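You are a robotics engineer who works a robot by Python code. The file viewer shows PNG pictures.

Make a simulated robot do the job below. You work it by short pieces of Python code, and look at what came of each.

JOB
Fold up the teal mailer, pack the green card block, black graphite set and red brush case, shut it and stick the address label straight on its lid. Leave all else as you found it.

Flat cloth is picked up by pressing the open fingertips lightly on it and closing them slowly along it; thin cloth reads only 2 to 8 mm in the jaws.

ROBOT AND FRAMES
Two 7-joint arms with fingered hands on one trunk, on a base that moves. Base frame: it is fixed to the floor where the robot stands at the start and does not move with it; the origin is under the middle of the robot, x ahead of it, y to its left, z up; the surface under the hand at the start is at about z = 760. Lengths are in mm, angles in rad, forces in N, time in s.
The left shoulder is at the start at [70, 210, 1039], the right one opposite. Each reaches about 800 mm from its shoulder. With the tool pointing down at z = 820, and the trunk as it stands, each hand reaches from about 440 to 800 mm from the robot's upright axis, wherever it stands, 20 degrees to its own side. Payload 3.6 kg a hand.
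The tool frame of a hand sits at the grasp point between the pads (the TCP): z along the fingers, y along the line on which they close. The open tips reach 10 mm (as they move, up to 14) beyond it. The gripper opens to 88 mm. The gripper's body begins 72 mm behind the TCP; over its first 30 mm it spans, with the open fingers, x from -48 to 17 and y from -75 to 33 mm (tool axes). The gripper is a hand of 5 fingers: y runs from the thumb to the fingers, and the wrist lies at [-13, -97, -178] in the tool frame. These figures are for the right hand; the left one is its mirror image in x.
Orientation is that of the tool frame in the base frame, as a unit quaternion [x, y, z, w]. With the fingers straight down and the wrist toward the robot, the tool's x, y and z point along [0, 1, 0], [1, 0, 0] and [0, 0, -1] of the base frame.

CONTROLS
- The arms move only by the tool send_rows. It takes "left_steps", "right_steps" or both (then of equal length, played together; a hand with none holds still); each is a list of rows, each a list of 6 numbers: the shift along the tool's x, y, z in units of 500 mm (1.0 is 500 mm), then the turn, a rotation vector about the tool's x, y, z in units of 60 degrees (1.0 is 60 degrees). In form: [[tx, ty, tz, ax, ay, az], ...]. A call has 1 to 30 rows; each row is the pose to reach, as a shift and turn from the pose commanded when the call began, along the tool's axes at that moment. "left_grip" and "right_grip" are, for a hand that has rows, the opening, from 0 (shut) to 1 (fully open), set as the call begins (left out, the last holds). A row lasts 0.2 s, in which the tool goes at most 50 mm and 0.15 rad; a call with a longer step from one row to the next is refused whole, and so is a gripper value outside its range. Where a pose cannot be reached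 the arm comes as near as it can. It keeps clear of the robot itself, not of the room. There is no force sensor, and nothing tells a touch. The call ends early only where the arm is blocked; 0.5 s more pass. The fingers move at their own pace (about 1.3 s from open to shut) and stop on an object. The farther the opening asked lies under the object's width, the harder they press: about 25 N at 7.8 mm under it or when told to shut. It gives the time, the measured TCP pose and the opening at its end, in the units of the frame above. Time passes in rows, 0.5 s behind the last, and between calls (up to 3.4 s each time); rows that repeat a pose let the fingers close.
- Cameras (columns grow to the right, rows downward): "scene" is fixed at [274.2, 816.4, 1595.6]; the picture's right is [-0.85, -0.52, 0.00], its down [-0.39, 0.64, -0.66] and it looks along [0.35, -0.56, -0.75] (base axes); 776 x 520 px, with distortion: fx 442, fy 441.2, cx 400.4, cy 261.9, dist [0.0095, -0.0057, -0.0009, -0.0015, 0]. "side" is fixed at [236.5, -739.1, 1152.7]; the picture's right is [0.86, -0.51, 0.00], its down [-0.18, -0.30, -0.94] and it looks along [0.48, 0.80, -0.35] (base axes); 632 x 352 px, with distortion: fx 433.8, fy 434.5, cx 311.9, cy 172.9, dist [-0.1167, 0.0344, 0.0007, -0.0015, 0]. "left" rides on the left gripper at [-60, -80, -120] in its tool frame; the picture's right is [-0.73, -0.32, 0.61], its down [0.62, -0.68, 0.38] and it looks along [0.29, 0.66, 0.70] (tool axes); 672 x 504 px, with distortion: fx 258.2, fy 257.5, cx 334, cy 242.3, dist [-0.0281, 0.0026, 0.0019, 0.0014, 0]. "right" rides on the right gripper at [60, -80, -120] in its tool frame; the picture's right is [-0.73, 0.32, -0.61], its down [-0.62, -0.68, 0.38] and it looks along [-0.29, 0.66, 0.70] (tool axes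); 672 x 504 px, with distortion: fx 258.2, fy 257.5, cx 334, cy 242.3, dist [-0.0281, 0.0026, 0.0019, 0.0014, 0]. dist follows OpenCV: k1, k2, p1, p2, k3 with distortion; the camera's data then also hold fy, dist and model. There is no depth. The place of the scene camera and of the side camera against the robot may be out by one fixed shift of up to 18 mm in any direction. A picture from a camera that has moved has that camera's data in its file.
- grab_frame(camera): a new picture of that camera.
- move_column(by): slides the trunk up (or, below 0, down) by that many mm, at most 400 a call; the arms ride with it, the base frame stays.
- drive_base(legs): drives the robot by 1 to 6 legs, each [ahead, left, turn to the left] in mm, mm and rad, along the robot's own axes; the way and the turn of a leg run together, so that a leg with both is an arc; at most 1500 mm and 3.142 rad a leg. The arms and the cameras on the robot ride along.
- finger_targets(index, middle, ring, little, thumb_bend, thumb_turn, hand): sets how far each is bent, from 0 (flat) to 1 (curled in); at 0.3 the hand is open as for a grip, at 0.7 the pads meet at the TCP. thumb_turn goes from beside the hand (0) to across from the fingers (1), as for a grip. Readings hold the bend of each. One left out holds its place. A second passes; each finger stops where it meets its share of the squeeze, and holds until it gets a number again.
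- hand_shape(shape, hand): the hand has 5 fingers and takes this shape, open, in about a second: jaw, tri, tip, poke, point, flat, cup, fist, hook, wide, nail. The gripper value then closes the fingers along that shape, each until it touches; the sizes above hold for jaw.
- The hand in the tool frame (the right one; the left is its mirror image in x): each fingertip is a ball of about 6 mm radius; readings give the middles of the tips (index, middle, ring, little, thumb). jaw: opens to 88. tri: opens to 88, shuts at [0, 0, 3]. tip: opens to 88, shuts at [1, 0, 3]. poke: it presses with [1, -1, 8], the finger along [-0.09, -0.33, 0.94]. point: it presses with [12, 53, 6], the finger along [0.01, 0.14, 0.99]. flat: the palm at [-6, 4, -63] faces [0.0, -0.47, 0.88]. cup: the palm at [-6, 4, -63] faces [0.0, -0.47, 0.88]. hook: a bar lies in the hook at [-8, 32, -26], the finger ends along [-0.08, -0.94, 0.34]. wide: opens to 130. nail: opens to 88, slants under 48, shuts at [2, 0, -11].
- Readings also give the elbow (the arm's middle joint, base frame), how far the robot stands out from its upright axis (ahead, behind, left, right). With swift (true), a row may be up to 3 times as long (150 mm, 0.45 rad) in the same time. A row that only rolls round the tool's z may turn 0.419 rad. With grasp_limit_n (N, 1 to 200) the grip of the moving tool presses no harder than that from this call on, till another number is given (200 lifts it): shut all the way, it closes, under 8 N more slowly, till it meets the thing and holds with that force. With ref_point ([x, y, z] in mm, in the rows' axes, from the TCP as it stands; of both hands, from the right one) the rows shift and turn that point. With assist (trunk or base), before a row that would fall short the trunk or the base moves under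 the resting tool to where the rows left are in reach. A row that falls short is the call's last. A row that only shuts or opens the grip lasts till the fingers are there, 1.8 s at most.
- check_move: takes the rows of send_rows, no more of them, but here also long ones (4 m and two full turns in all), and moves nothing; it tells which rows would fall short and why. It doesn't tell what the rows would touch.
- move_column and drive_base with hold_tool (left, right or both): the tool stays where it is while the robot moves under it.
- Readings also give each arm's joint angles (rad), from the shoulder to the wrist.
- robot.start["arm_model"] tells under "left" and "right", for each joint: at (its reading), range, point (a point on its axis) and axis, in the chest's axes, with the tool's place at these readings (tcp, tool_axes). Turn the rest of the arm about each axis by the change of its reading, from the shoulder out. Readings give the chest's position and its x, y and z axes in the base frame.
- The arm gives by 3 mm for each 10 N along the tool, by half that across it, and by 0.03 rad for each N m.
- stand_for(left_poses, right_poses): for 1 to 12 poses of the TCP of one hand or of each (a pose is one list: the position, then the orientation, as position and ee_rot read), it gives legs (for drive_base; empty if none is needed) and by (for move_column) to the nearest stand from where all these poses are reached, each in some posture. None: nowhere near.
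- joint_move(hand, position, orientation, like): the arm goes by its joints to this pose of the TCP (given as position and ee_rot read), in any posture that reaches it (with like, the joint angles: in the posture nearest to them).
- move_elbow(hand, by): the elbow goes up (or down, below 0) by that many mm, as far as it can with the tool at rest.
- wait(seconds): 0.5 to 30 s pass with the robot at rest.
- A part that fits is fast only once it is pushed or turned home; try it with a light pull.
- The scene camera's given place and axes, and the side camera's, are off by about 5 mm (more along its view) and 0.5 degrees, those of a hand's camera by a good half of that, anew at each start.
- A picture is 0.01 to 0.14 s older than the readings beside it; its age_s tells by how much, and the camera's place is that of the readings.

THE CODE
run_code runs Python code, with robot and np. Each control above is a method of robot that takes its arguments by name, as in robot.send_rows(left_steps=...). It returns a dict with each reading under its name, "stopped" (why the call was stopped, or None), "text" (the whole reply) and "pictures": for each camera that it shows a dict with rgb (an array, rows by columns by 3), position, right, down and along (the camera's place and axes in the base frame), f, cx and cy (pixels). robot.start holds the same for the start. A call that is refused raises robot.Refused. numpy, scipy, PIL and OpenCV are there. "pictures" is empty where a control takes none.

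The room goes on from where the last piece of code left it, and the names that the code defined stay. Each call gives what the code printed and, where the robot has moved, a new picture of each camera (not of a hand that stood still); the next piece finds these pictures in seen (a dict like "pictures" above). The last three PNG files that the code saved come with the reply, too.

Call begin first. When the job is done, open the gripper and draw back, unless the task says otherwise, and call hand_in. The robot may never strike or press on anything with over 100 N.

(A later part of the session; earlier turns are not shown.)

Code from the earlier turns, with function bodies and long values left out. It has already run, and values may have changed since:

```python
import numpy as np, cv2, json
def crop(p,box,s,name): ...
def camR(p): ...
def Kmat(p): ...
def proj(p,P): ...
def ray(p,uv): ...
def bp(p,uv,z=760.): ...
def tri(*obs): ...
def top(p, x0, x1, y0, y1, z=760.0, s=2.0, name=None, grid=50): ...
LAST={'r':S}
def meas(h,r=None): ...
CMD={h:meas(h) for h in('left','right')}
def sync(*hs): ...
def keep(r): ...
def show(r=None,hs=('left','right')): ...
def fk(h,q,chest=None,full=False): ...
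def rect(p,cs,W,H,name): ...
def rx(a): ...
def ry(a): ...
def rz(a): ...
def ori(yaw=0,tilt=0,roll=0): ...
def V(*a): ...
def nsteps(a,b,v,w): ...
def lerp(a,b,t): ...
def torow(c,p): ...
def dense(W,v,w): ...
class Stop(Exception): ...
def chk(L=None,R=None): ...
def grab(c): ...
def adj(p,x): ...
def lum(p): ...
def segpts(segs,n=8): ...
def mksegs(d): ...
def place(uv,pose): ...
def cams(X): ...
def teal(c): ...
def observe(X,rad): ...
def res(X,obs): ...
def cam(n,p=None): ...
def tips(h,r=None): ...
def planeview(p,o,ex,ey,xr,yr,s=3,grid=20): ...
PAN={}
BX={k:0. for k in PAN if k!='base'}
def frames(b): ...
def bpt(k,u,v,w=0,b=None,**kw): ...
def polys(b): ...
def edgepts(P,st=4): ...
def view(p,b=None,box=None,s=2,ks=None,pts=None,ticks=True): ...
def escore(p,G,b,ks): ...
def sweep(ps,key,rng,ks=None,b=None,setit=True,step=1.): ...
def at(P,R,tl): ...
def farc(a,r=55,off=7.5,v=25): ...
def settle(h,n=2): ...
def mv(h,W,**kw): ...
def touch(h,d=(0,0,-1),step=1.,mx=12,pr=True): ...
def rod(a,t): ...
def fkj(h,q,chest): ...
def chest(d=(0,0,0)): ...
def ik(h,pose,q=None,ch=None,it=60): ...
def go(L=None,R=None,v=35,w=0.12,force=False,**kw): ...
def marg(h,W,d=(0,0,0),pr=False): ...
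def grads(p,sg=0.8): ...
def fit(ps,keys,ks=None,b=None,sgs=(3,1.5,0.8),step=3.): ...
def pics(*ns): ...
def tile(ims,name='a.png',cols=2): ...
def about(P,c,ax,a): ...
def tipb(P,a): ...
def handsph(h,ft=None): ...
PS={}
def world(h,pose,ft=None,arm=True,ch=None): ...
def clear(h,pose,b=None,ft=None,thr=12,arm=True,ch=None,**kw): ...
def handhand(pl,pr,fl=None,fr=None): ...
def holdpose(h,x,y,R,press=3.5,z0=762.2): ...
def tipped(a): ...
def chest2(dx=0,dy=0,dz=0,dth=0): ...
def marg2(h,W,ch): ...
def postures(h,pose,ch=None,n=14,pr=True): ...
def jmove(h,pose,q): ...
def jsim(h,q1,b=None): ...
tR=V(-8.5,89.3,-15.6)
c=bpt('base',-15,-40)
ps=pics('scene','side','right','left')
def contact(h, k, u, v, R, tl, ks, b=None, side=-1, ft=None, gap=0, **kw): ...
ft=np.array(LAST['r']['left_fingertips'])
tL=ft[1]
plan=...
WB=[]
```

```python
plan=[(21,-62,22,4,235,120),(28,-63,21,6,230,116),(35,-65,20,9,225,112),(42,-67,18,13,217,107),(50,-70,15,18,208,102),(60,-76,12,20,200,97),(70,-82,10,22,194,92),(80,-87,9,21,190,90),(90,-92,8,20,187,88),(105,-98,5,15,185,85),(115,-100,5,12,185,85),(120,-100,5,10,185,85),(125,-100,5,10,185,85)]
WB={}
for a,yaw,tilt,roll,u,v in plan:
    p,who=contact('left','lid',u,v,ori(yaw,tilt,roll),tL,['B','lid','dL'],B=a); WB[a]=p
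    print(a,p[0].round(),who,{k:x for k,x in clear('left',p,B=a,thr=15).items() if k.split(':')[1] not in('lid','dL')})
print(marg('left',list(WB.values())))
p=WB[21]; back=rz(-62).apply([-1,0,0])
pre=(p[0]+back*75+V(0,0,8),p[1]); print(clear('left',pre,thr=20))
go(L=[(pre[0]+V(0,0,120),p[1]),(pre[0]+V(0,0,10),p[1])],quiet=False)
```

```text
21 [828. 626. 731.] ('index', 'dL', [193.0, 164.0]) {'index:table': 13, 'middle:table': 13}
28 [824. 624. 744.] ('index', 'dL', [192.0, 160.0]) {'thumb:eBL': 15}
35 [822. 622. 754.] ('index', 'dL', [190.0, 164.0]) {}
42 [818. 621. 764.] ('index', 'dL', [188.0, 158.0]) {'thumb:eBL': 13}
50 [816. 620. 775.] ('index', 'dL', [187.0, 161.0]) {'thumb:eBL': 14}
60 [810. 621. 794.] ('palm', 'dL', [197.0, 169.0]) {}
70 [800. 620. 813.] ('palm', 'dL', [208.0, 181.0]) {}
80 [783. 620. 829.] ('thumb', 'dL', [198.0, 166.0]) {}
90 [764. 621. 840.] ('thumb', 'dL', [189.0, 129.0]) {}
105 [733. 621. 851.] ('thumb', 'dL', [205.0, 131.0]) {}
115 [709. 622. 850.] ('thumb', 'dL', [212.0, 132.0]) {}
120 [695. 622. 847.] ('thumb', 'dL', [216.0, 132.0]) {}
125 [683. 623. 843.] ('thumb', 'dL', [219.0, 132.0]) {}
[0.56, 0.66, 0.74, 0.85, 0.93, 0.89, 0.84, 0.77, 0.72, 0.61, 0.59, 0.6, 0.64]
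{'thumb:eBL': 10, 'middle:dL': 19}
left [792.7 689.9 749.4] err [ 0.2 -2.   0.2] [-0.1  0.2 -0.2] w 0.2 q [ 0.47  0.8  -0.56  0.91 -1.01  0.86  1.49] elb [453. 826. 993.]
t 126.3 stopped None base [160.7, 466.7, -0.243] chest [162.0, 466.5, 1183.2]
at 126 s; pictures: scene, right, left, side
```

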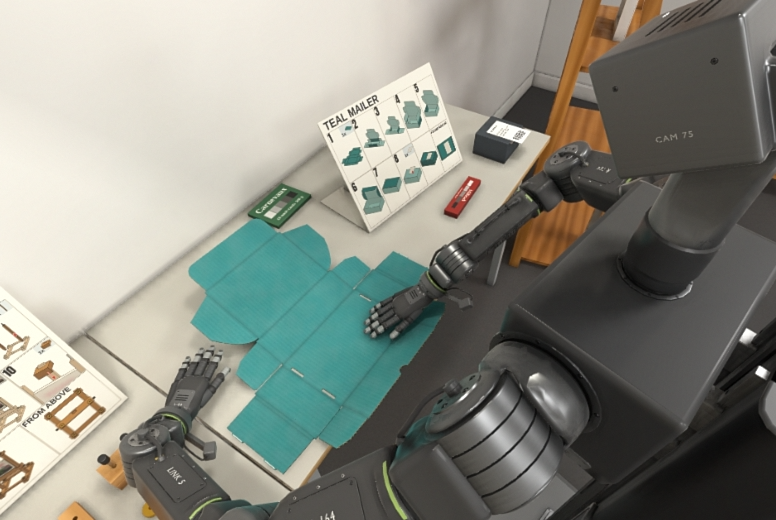

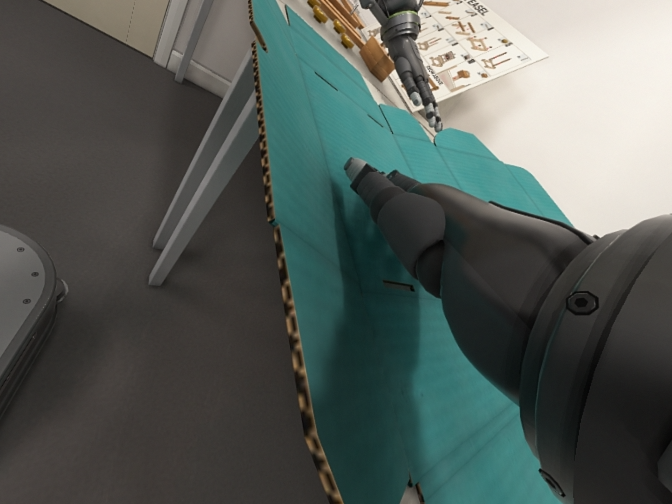

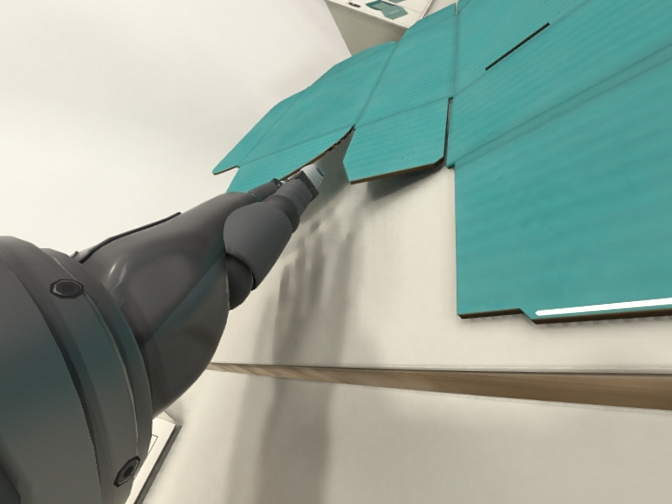

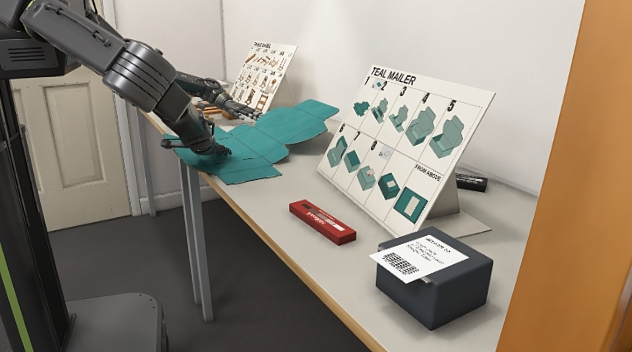

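```python
p=WB[21]
go(L=[(p[0]+back*45+V(0,0,6),p[1]),(p[0]+V(0,0,1),p[1])]+[WB[a] for a in(28,35,42,50,60,70)],v=10,w=.06,quiet=False)
ps=pics('scene','side','right','left'); BX['B']=65
print(sweep(ps,'B',(45,85),ks=['B','eBR','lid','dR','tuck'])); print(fit(ps,['x','y','yaw','B','lid'],sgs=(2,.8)),sweep(ps,'dL',(-10,50)))
view(ps[0],BX,(170,150,480,500),2.5).save('a.png')
```

```text
left [800.7 621.6 813.9] err [0.3 1.8 1. ] [-0.2 -0.   0.2] w 0.2 q [ 0.62  0.93 -0.82  1.33 -1.36  0.68  1.71] elb [ 468.  847. 1033.]
t 131.5 stopped None base [160.7, 466.7, -0.243] chest [162.3, 466.0, 1182.3]
(60.0, 1.39)
{'x': 623.2, 'y': 453.8, 'yaw': -1.8, 'B': 61.4, 'lid': -2.1} (19.0, 1.28)
at 132 s; pictures: scene, right, left, side, a.png
```

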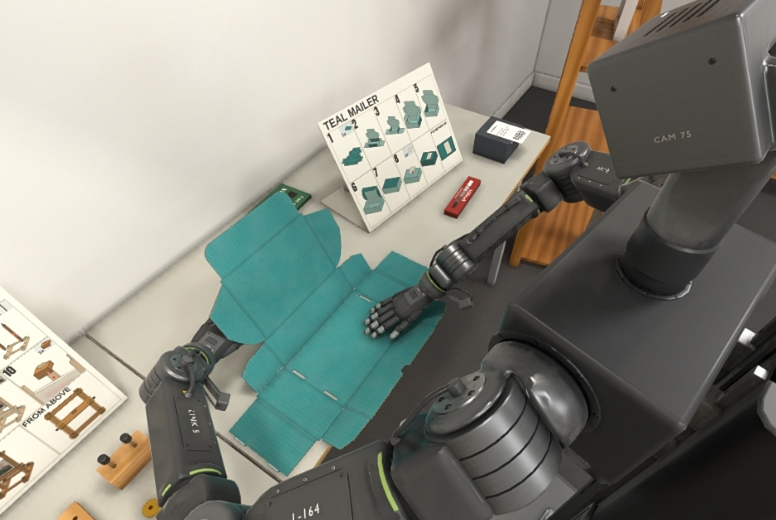

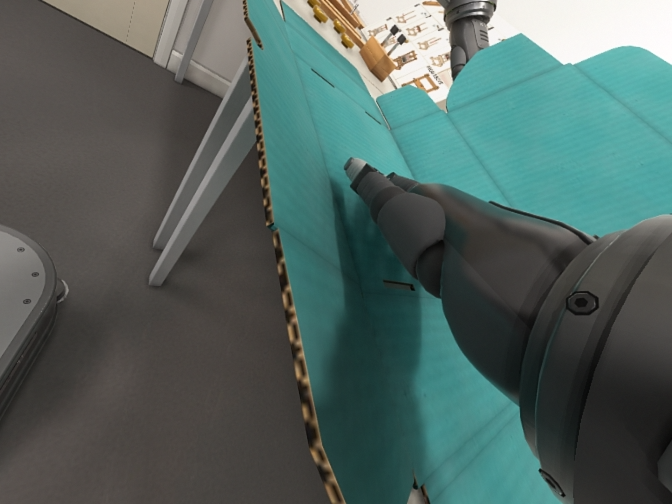

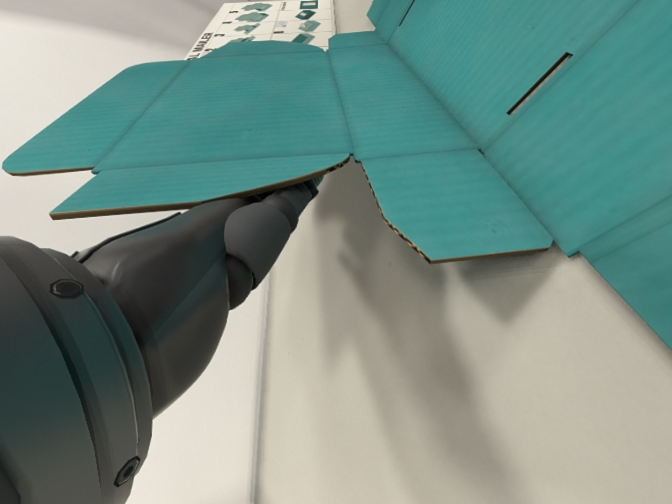

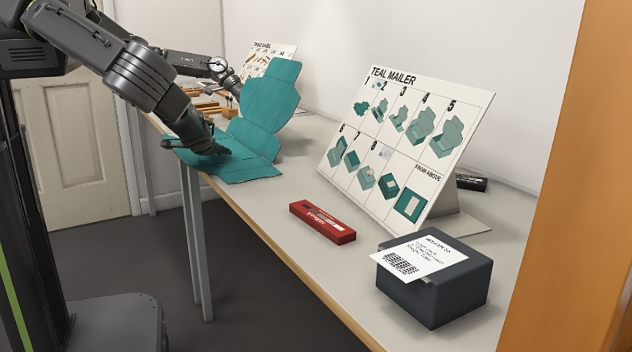

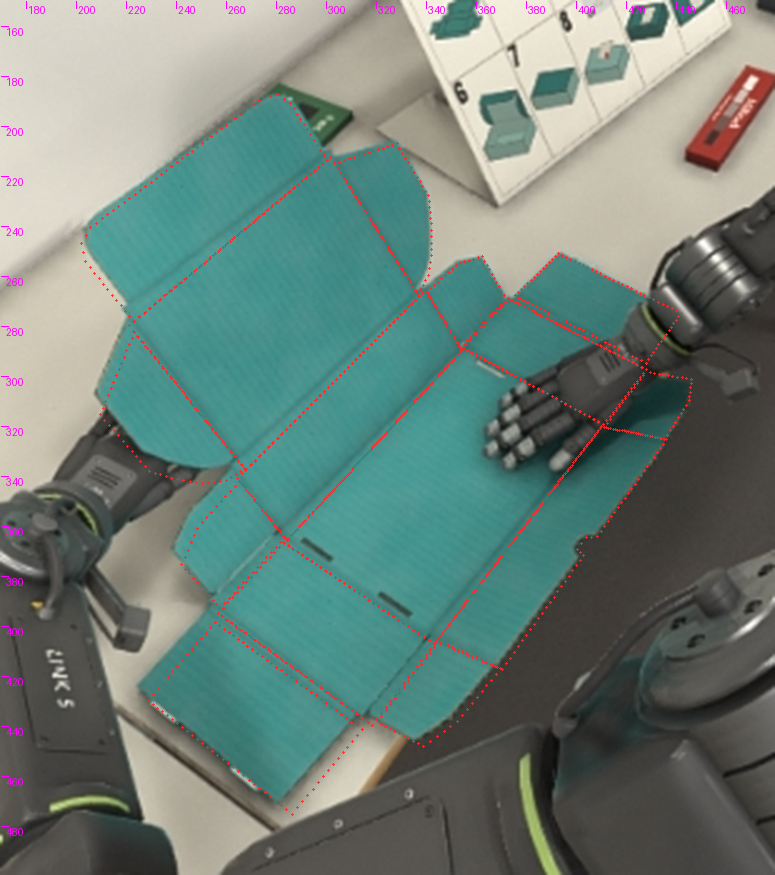

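```python
go(L=[WB[a] for a in(80,90,105,115)],v=10,w=.06,quiet=False)
ps=pics('scene','side','right','left'); BX['B']=105
print(sweep(ps,'B',(85,125),ks=['B','eBR','lid','dR','tuck'])); print(fit(ps,['x','y','yaw','B','lid','roll','pitch','z'],sgs=(2,.8)),sweep(ps,'dL',(-10,60)))
view(ps[0],BX,(170,150,480,500),2.5).save('a.png'); show(hs=['right'])
```

```text
left [708.4 622.1 849.7] err [-0.3  0.5 -0.2] [-0.   0.2 -0.2] w 0.2 q [ 0.65  1.09 -0.86  1.58 -1.27  1.02  1.71] elb [ 452.  876. 1063.]
t 136.1 stopped None base [160.7, 466.7, -0.243] chest [161.9, 466.8, 1183.1]
(111.0, 1.26)
{'x': 622.5, 'y': 454.7, 'yaw': 1.2, 'B': 107.2, 'lid': 1.2, 'roll': -0.1, 'pitch': 0.1, 'z': 760.8} (18.0, 1.32)
right [552.8 350.  734.4] err [1.4 2.8 2.8] [ 1.1 -1.   0.6] w 0.0 q [ 1.06  0.65 -1.9   1.76  0.66 -0.28  0.39] elb [ 352.   32. 1049.]
t 136.1 stopped None base [160.7, 466.7, -0.243] chest [161.9, 466.8, 1183.1]
at 136 s; pictures: scene, left, side, a.png
```

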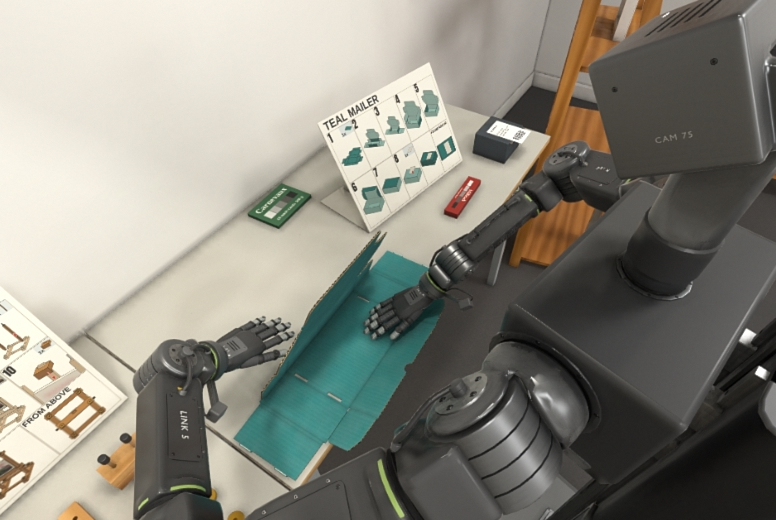

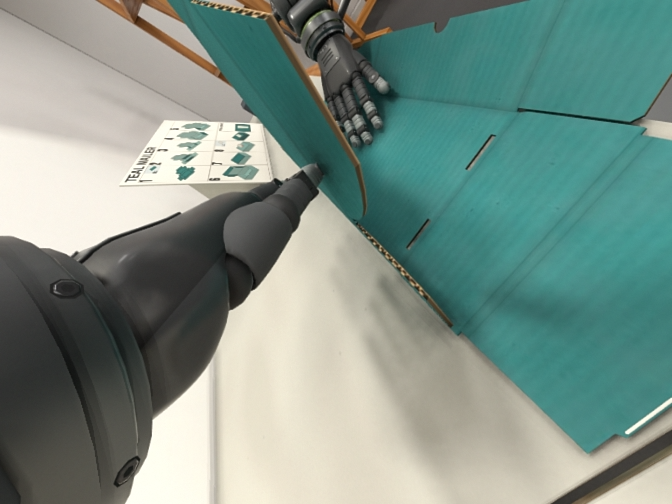

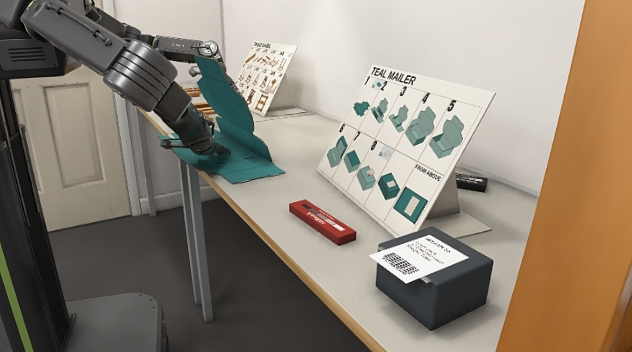

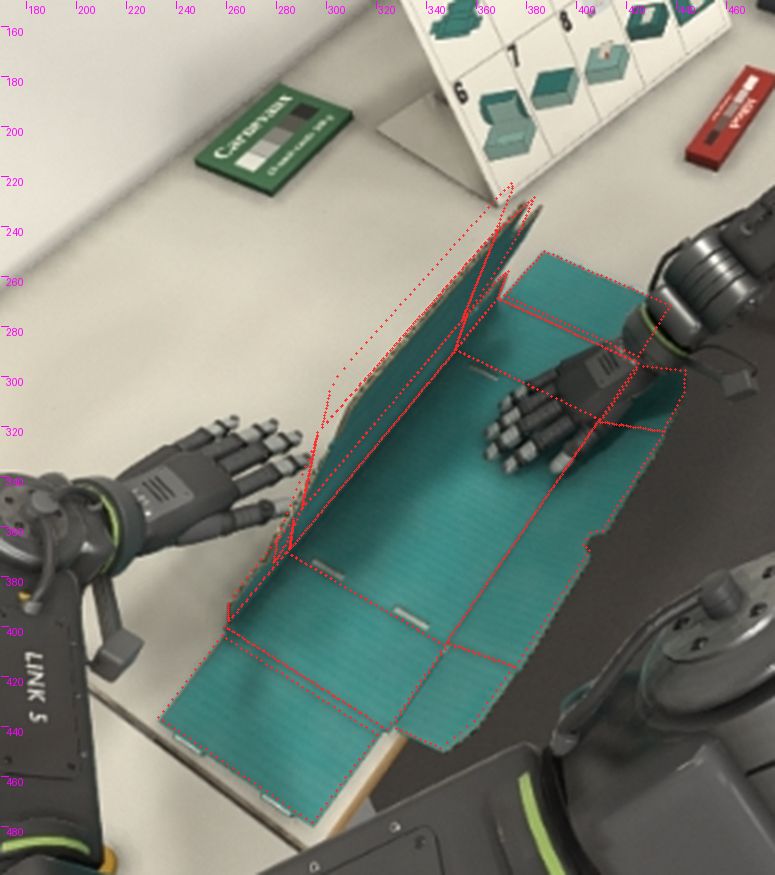

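```python
BX.update(roll=0,pitch=0,z=761.6)
print(sweep(ps,'lid',(-5,20),ks=['lid','dR','tuck']),fit(ps,['B','lid'],ks=['B','eBL','eBR','lid','dR','tuck'],sgs=(1.5,.8)))
go(L=[WB[a] for a in(105,90,80,70)],v=14,w=.08)
ps=pics('scene','side','right','left'); BX.update(B=80,lid=0)
print(sweep(ps,'B',(65,95),ks=['B','eBR','lid','dR','tuck'])); print(fit(ps,['x','y','yaw','B','lid'],sgs=(2,.8)),sweep(ps,'dL',(-10,60)))
view(ps[0],BX,(170,150,480,500),2.5).save('a.png')
```

```text
(5.0, 1.37) {'B': 107.7, 'lid': 2.7}
(69.0, 1.46)
{'x': 621.4, 'y': 454.7, 'yaw': 1.3, 'B': 69.5, 'lid': -1.4} (6.0, 1.55)
at 138 s; pictures: scene, left, side, a.png
```

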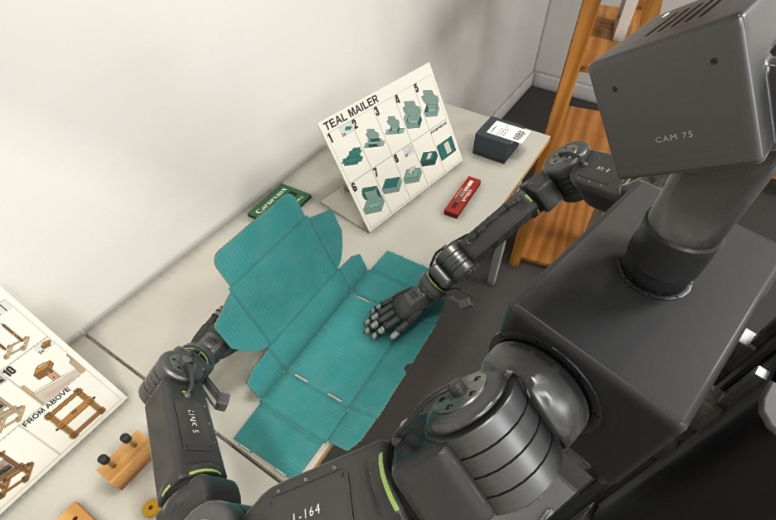

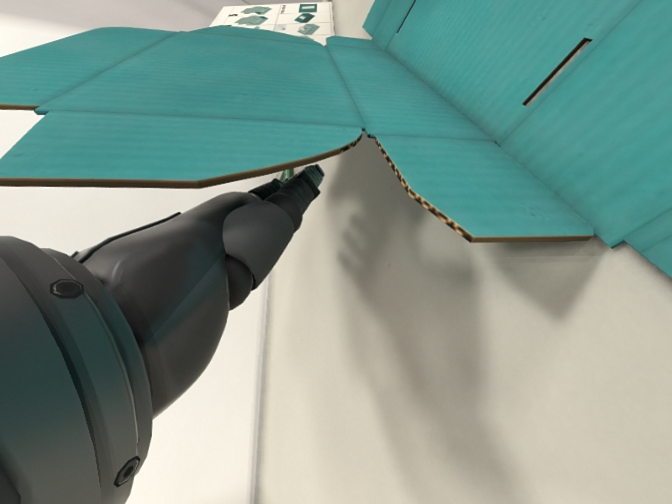

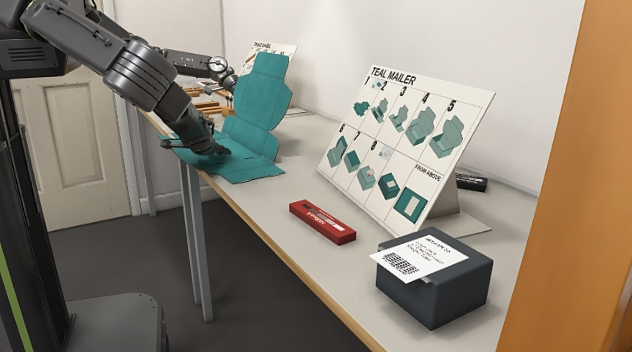

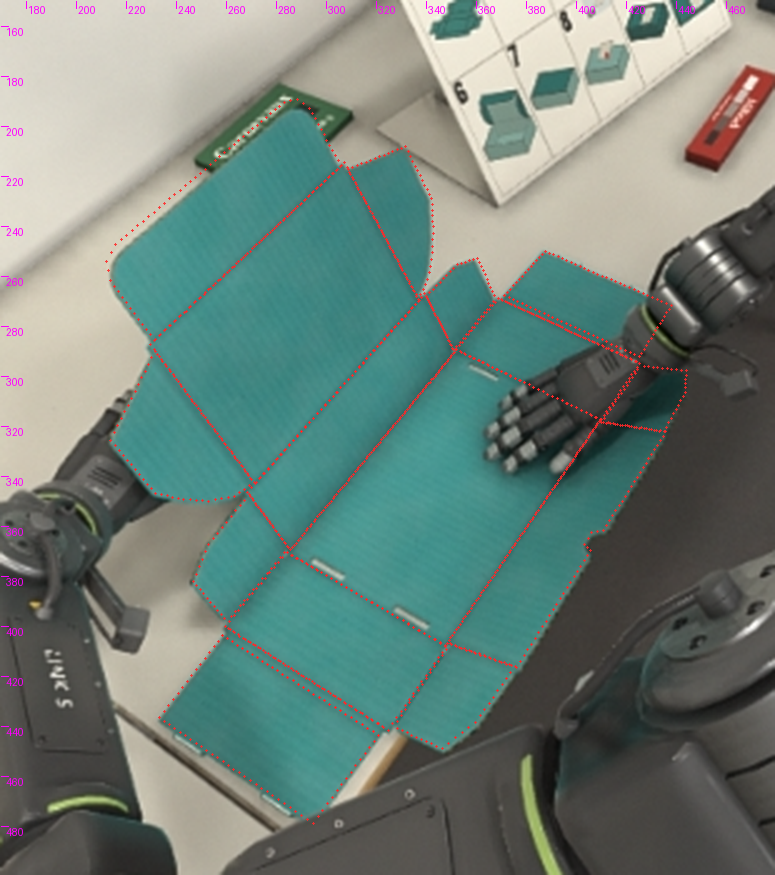

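```python
print(sweep(ps,'tuck',(-10,20)),sweep(ps,'dR',(-10,20)))
print({k:x for k,x in clear('right',meas('right'),B=130,lid=6,thr=30).items() if 'base' not in k and 'table' not in k})
WB2={}
for a,yaw,tilt,roll,u,v in [(80,-87,9,21,190,90),(90,-92,8,20,187,85),(105,-98,5,15,182,80),(115,-100,5,12,180,78),(122,-100,5,10,178,76),(130,-100,5,8,176,76),(135,-100,5,8,176,76)]:
    p,who=contact('left','lid',u,v,ori(yaw,tilt,roll),tL,['B','lid','dL'],B=a,lid=3,dL=15); WB2[a]=p
    print(a,p[0].round(),who,handhand(p,meas('right')))
go(L=[WB2[a] for a in(80,90,105,115,122,130)],v=10,w=.06,quiet=False)
ps=pics('scene','side','right','left'); BX.update(B=126,lid=4)
print(sweep(ps,'B',(115,140),ks=['B','eBR','eBL','lid','dR','tuck'])); print(fit(ps,['x','y','yaw','B','lid'],sgs=(2,.8)))
view(ps[0],BX,(170,150,480,500),2.5).save('a.png')
```

```text
(0.0, 1.16) (0.0, 1.39)
{'thumb:F': 12}
80 [757. 633. 834.] ('thumb', 'dL', [185.0, 143.0]) (205, 'index', 'middle')
90 [742. 628. 843.] ('thumb', 'dL', [192.0, 142.0]) (193, 'index', 'middle')
105 [712. 624. 847.] ('thumb', 'dL', [203.0, 139.0]) (174, 'index', 'middle')
115 [689. 621. 842.] ('thumb', 'dL', [208.0, 136.0]) (160, 'middle', 'middle')
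122 [674. 619. 835.] ('thumb', 'dL', [210.0, 133.0]) (148, 'middle', 'middle')
130 [657. 618. 824.] ('index', 'lid', [189.0, 87.0]) (137, 'middle', 'middle')
135 [649. 618. 818.] ('index', 'lid', [190.0, 87.0]) (132, 'middle', 'middle')
left [657.4 617.6 825.6] err [ 0.3 -0.9  1.6] [-0.1  0.1 -0. ] w 0.2 q [ 0.52  1.14 -0.85  1.71 -1.29  0.95  1.77] elb [ 432.  894. 1065.]
t 142.5 stopped None base [160.7, 466.7, -0.243] chest [161.6, 465.5, 1184.7]
(115.0, 1.13)
{'x': 623.3, 'y': 456.0, 'yaw': 1.4, 'B': 120.1, 'lid': -5.0}
at 142 s; pictures: scene, left, side, a.png
```

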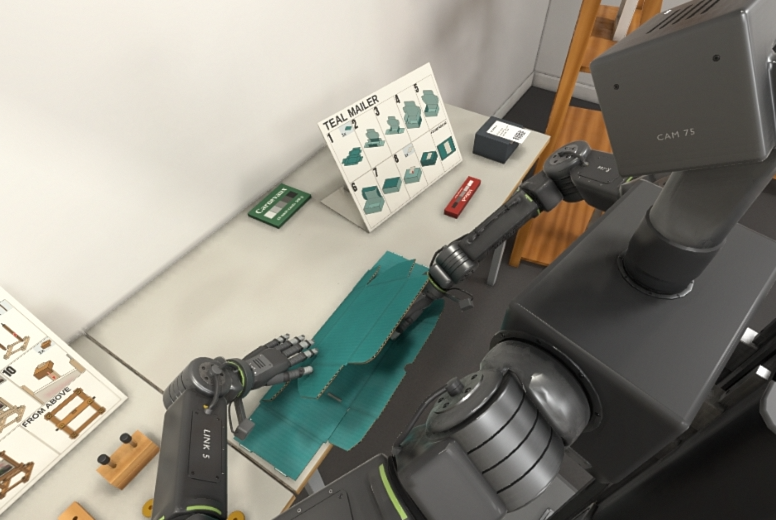

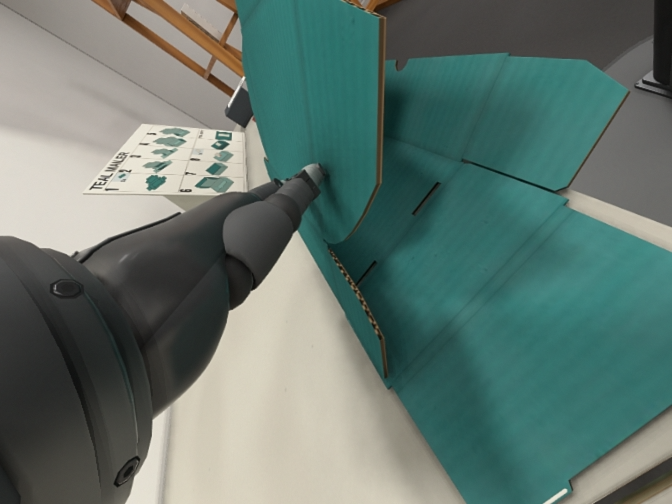

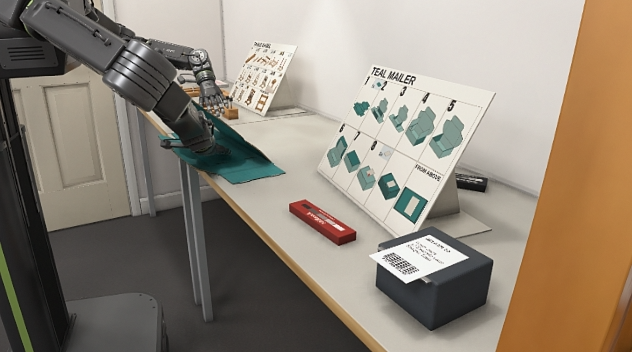

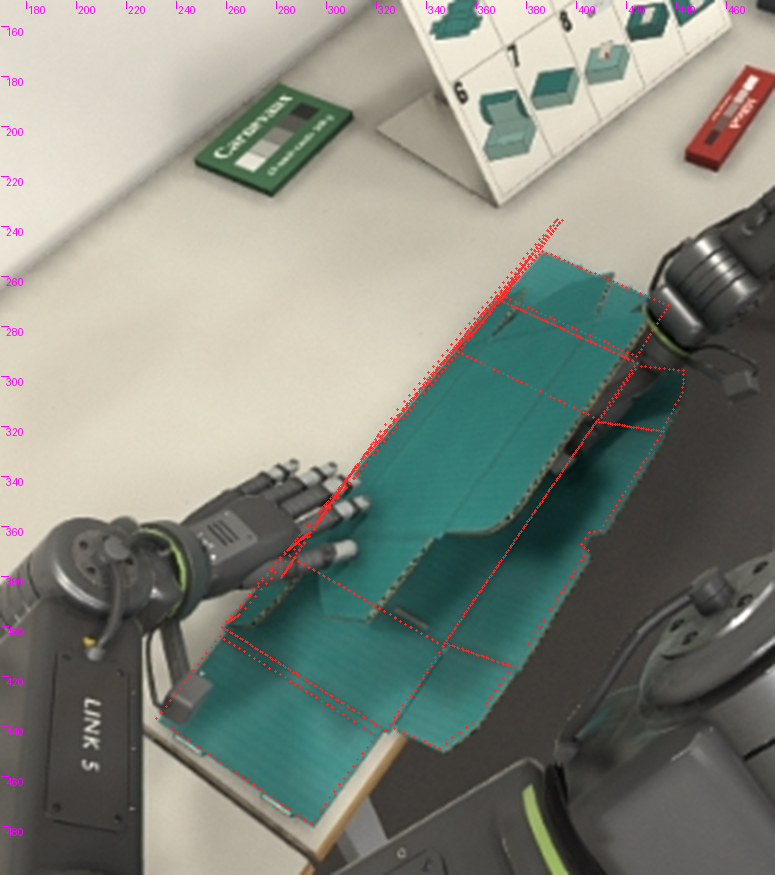

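```python
print(sweep(ps[3:],'B',(115,140),ks=['eBL']),sweep(ps[:2],'lid',(-5,20),ks=['tuck']))
go(L=[WB2[a] for a in(122,115,105,90,80)],v=14,w=.08)
ps=pics('scene','side','right','left'); BX.update(B=90,lid=0,dL=5)
print(sweep(ps,'B',(78,100),ks=['B','eBR','eBL','lid','dR','tuck'])); print(fit(ps,['x','y','yaw','B','lid'],sgs=(2,.8)))
view(ps[0],BX,(170,150,480,500),2.5).save('a.png')
```

```text
(121.0, 1.77) (-5.0, 1.73)
(90.0, 1.36)
{'x': 619.9, 'y': 458.1, 'yaw': 1.5, 'B': 88.2, 'lid': 0.8}
at 145 s; pictures: scene, left, side, a.png
```

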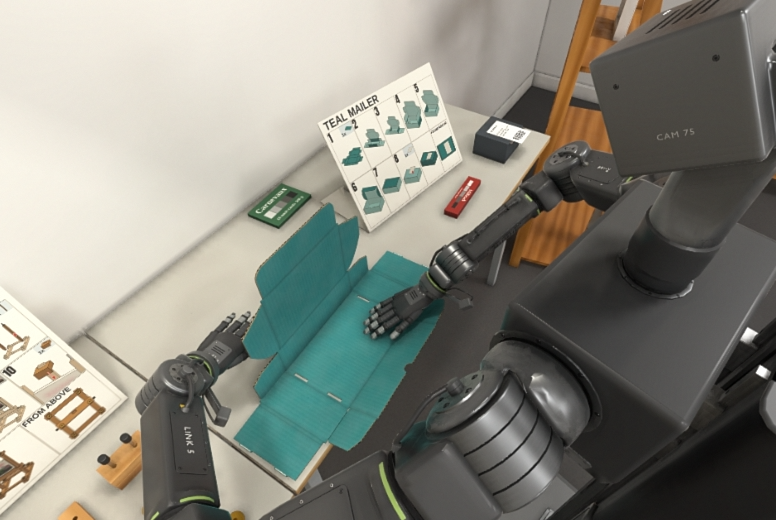

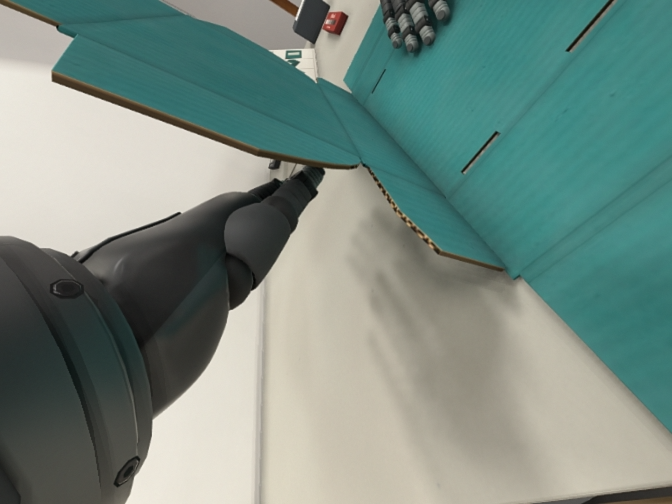

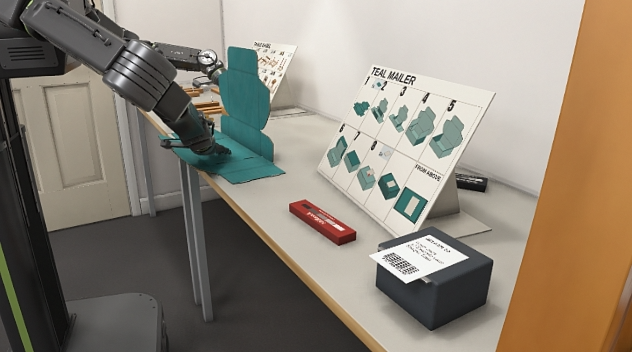

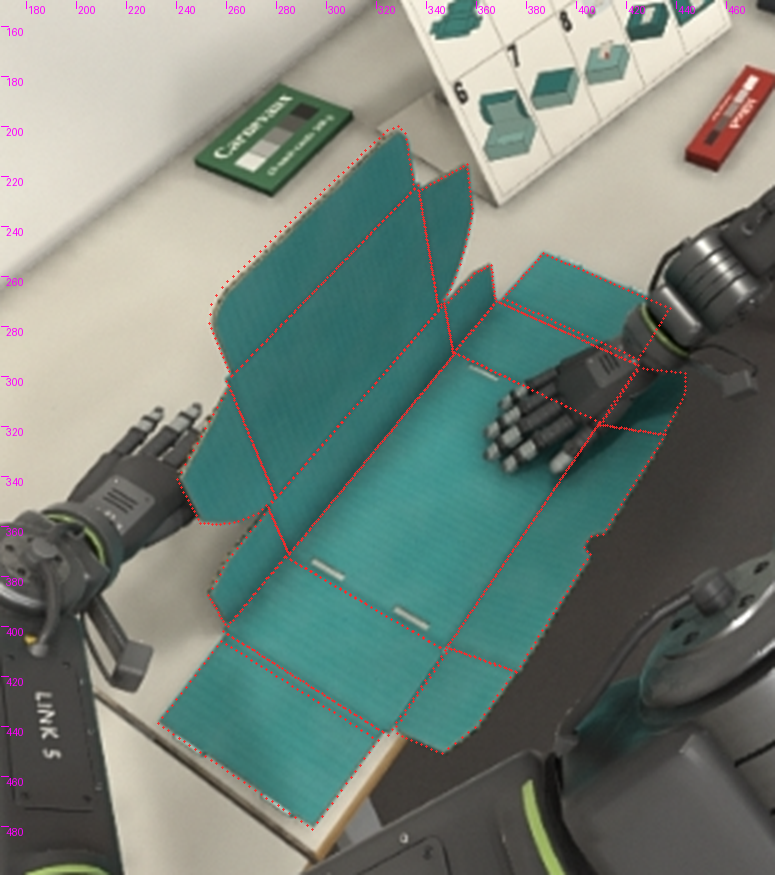

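```python
go(L=[(CMD['left'][0]+V(5,100,10),None)])
r=keep(robot.hand_shape(shape='point',hand='left')); go(L=[CMD['left']]*3,lg=1)
ft=np.array(LAST['r']['left_fingertips']); print(ft,LAST['r']['left_bend']); PTL=ft[0]
def earpath(h,k,angs,yaws,tilt=20,r=54,zz=36,tl=None,roll=0,pr=True):
    s=1 if k[-1]=='L' else -1; u=78.5+zz if k[1]=='B' else -77.5-zz; W=[]
    for a,yw in zip(angs,yaws):
        p=at(bpt(k,u,s*(118.5+r),-7.2,**{k:a}),ori(yw,tilt,roll),tl); W.append(p)
        if pr: print(a,p[0].round(),{kk:x for kk,x in clear(h,p,thr=10,**{k:a}).items() if kk!='index:'+k})
    if pr: print(marg(h,W))
    return W
A=[-12,0,15,30,45,60,75,90,105,118,128]
W=earpath('left','eBL',A,np.interp(A,[0,90,130],[-92,-75,-65]),tl=PTL)
```

```text
[[-11.9  53.5   0.3]
 [  8.   -6.3 -49.4]
 [ 21.3  -7.9 -53.4]
 [ 31.5  -7.5 -55.4]
 [-15.5  26.1 -22.5]] [0.28, 1.0, 1.0, 1.0, 0.99, 0.87]
-12 [727. 680. 779.] {'thumb:eBL': 7}
0 [716. 683. 779.] {'thumb:eBL': 9}
15 [699. 683. 780.] {}
30 [683. 679. 780.] {}
45 [668. 672. 781.] {}
60 [656. 662. 781.] {}
75 [647. 650. 781.] {}
90 [641. 636. 781.] {}
105 [638. 622. 781.] {}
118 [638. 609. 781.] {}
128 [640. 601. 781.] {}
[0.21, 0.27, 0.39, 0.49, 0.6, 0.71, 0.82, 0.87, 0.8, 0.76, 0.73]
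at 148 s; pictures: scene, left, side
```

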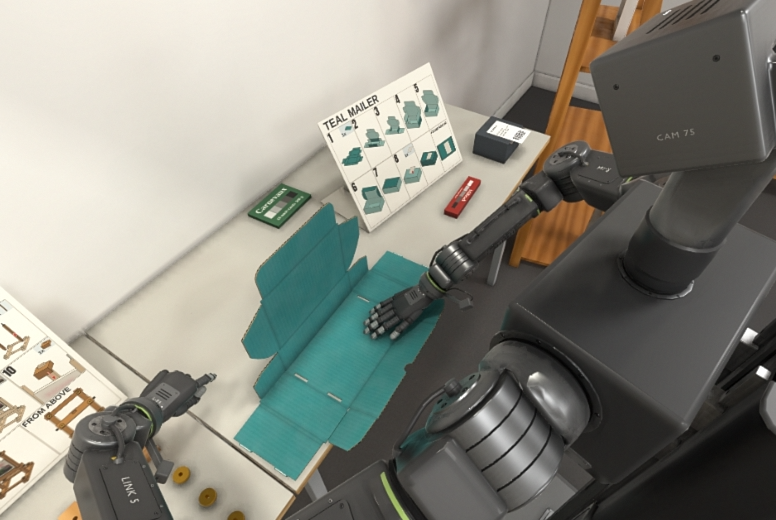

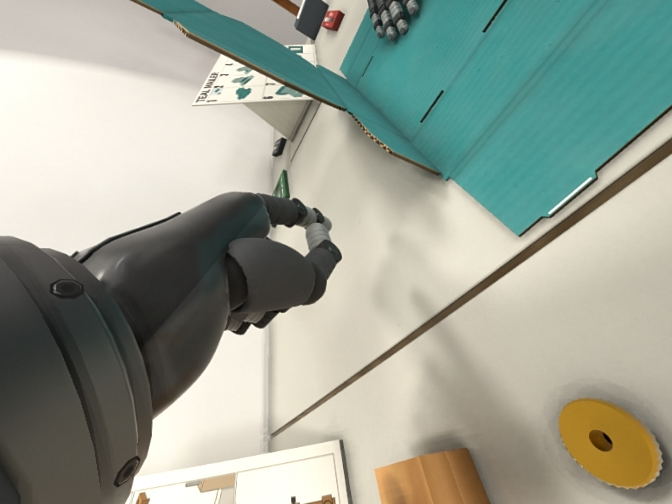

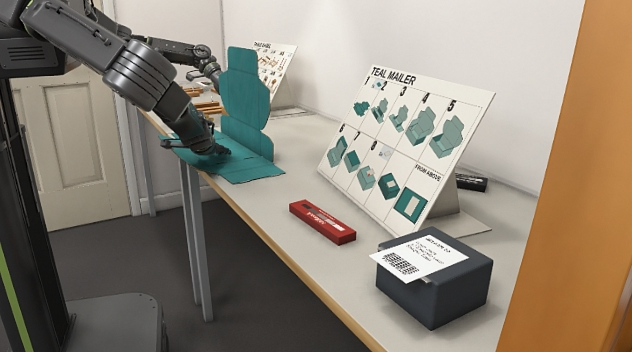

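```python
W=earpath('left','eBL',A,np.interp(A,[0,90,130],[-90,-75,-65]),tl=PTL,zz=28,pr=False)
go(L=[(W[0][0]+V(0,45,15),W[0][1]),W[0]],v=25)
go(L=W[1:],v=8,w=.06,quiet=False)
ps=pics('scene','left'); print(fit(ps,['x','y','yaw','B'],ks=['base','B','SL','IL','F','lid','tuck','eFL'],sgs=(1.5,.8)),sweep(ps,'eBL',(100,140)))
im1=view(ps[1],BX,(250,50,650,400),2,ks=['eBL','B','base'])
go(L=W[-2:4:-1],v=14)
ps=pics('scene','left'); print(fit(ps,['x','y','yaw','B'],ks=['base','B','SL','IL','F','lid','tuck','eFL'],sgs=(1.5,.8)),sweep(ps,'eBL',(65,115)))
tile([im1,view(ps[1],BX,(250,50,650,400),2,ks=['eBL','B','base'])])
```

```text
left [639.4 598.8 773.4] err [-0.5 -1.8  0.4] [-0.1  0.3 -0. ] w 0.2 q [ 0.31  1.2  -0.97  1.77 -0.89  0.29  1.76] elb [ 399.  909. 1062.]
t 155.0 stopped None base [160.7, 466.7, -0.243] chest [161.0, 466.5, 1182.3]
{'x': 621.4, 'y': 460.0, 'yaw': 1.3, 'B': 87.8} (125.0, 1.14)
{'x': 621.0, 'y': 458.0, 'yaw': 1.8, 'B': 86.2} (83.0, 1.41)
at 157 s; pictures: scene, left, side, a.png
```

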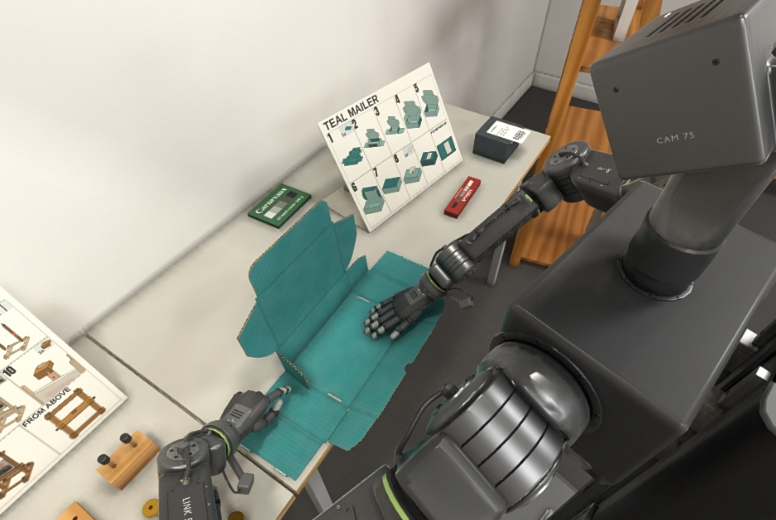

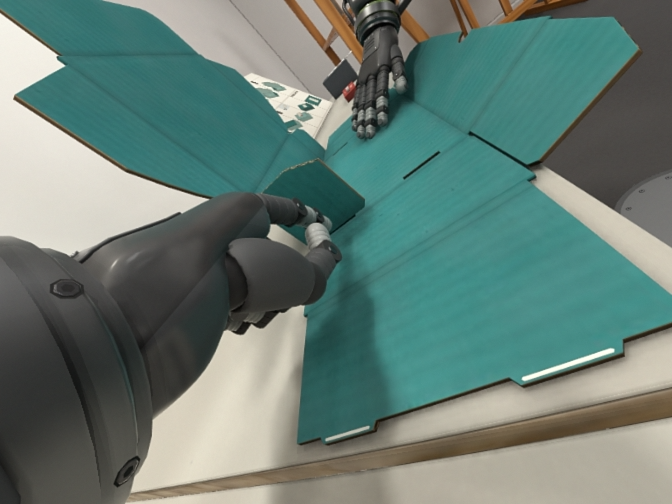

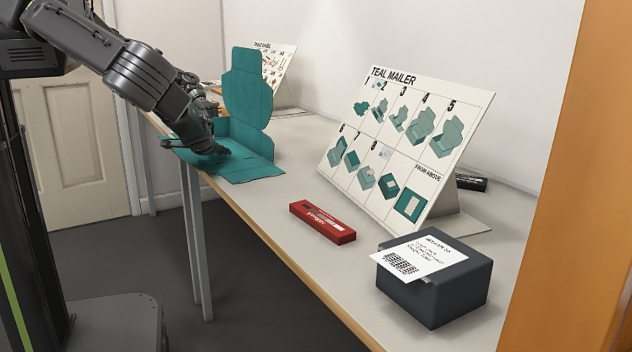

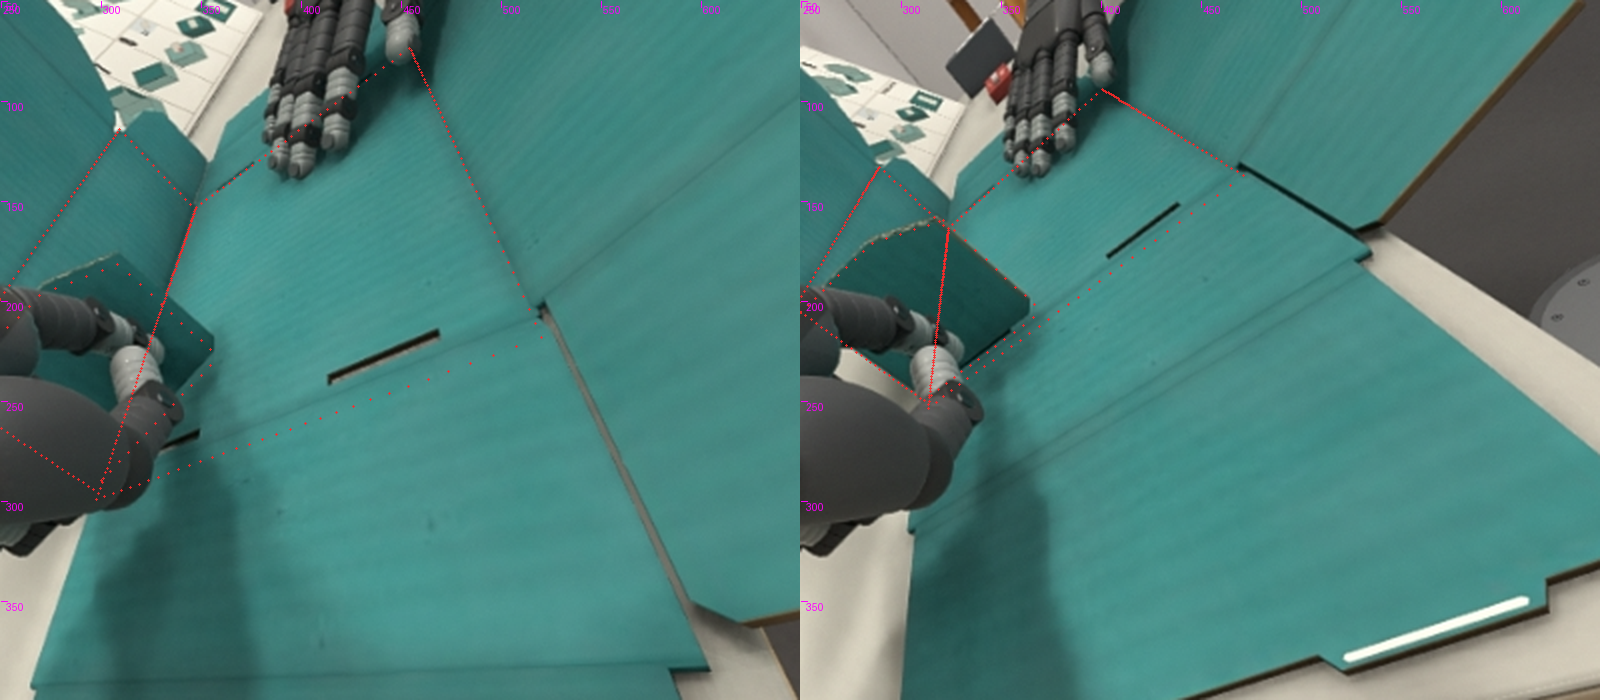

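```python
SLOTS=[np.array([(a,b*s),(a+32.5,b*s),(a+32.5,(b+5)*s),(a,(b+5)*s)]) for a in(-56.5,25.5) for b in(112.5,) for s in(1,-1)]
def polys(b,w=0.9):
    T=frames(b); o={k:np.c_[np.array(PAN[k][3]),np.full(len(PAN[k][3]),w)]@T[k][0].T+T[k][1] for k in PAN}
    for i,s in enumerate(SLOTS): o['slot%d'%i]=np.c_[s,np.full(4,w)]@T['base'][0].T+T['base'][1]
    return o
SLK=['slot%d'%i for i in range(4)]
FLATK=['base','SL','IL','SR','IR']+SLK*3
for p_ in (ps[:1],ps[1:],pics('right'),pics('side')):
    b=dict(BX); print(fit(p_,['x','y','yaw'],ks=FLATK,b=b,sgs=(2,.8)))
print(fit(ps,['x','y','yaw'],ks=FLATK,sgs=(2,.8)))
print(sweep(ps,'B',(80,95),ks=['B','eBR','lid','dR','tuck'],step=.5),sweep(ps,'eBL',(65,115)))
tile([view(ps[1],BX,(250,50,650,400),2),view(ps[0],BX,(220,190,450,490),2.4)])
```

```text
{'x': 618.7, 'y': 457.6, 'yaw': 1.6}
{'x': 621.0, 'y': 456.2, 'yaw': 1.7}
{'x': 624.4, 'y': 452.8, 'yaw': 2.5}
{'x': 621.2, 'y': 448.4, 'yaw': 1.3}
{'x': 621.2, 'y': 456.5, 'yaw': 1.7}
(86.0, 1.49) (82.0, 1.39)
at 157 s; pictures: a.png
```

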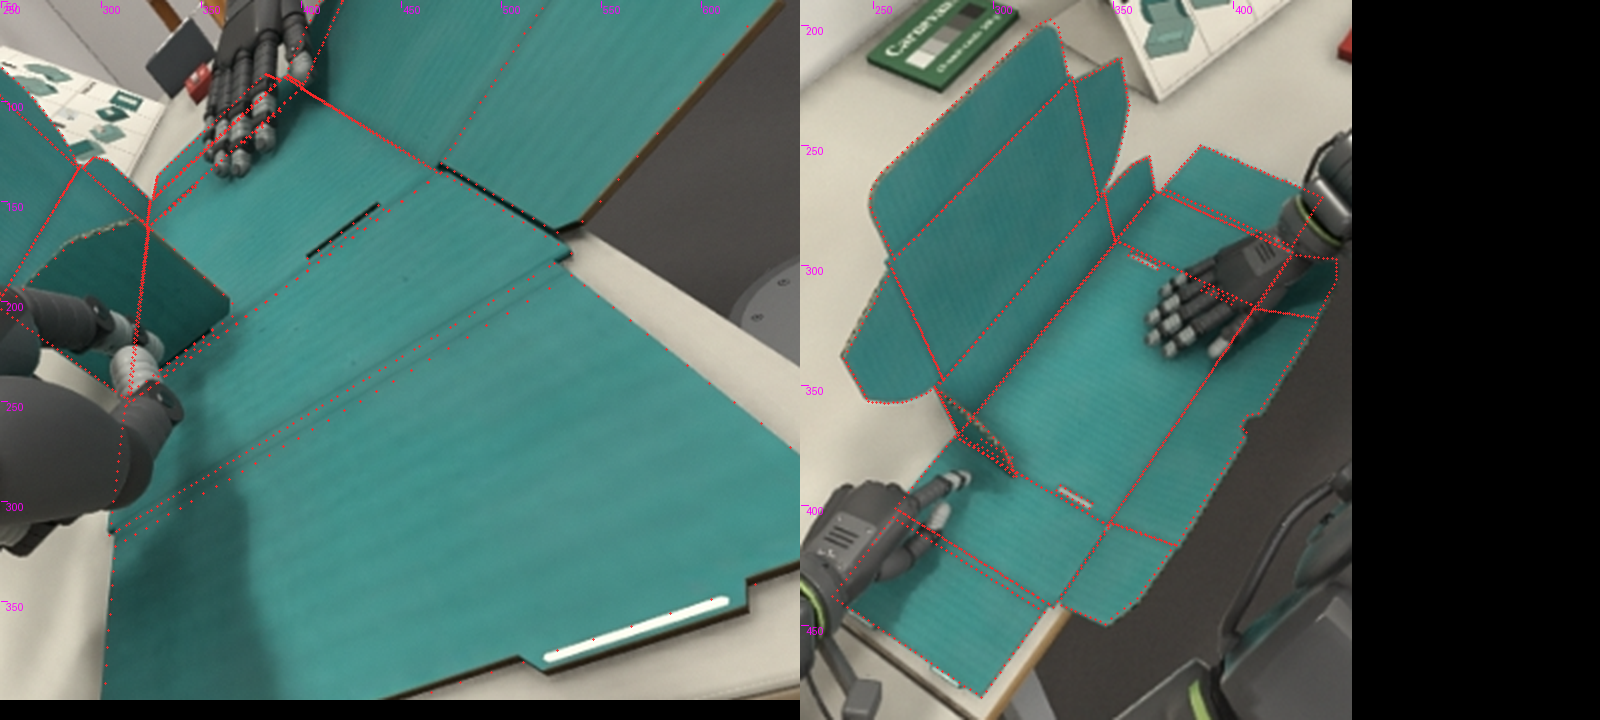

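```python
BX.update(y=455.5,x=620.8)
A2=[75,90,105,118,130,140]
W=earpath('left','eBL',A2,np.interp(A2,[0,90,140],[-90,-75,-55]),tl=PTL,zz=28)
go(L=W,v=8,w=.06)
go(L=W[-2::-1],v=14)
go(L=(CMD['left'][0]+V(-10,30,40),None))
ps=pics('scene','left','right'); print(fit(ps,['x','y','yaw'],ks=FLATK,sgs=(1.5,.8)),sweep(ps,'B',(80,95),ks=['B','eBR','lid','dR','tuck'],step=.5),sweep(ps,'eBL',(65,115)))
tile([view(ps[1],BX,(250,50,650,400),2),view(ps[0],BX,(220,190,450,490),2.4)])
```

```text
75 [648. 648. 775.] {}
90 [642. 634. 775.] {}
105 [637. 619. 775.] {}
118 [636. 606. 775.] {}
130 [637. 595. 775.] {}
140 [640. 587. 774.] {}
[0.73, 0.84, 0.79, 0.72, 0.67, 0.64]
{'x': 621.6, 'y': 456.2, 'yaw': 1.4} (82.0, 1.44) (89.0, 1.27)
at 163 s; pictures: scene, left, side, a.png
```

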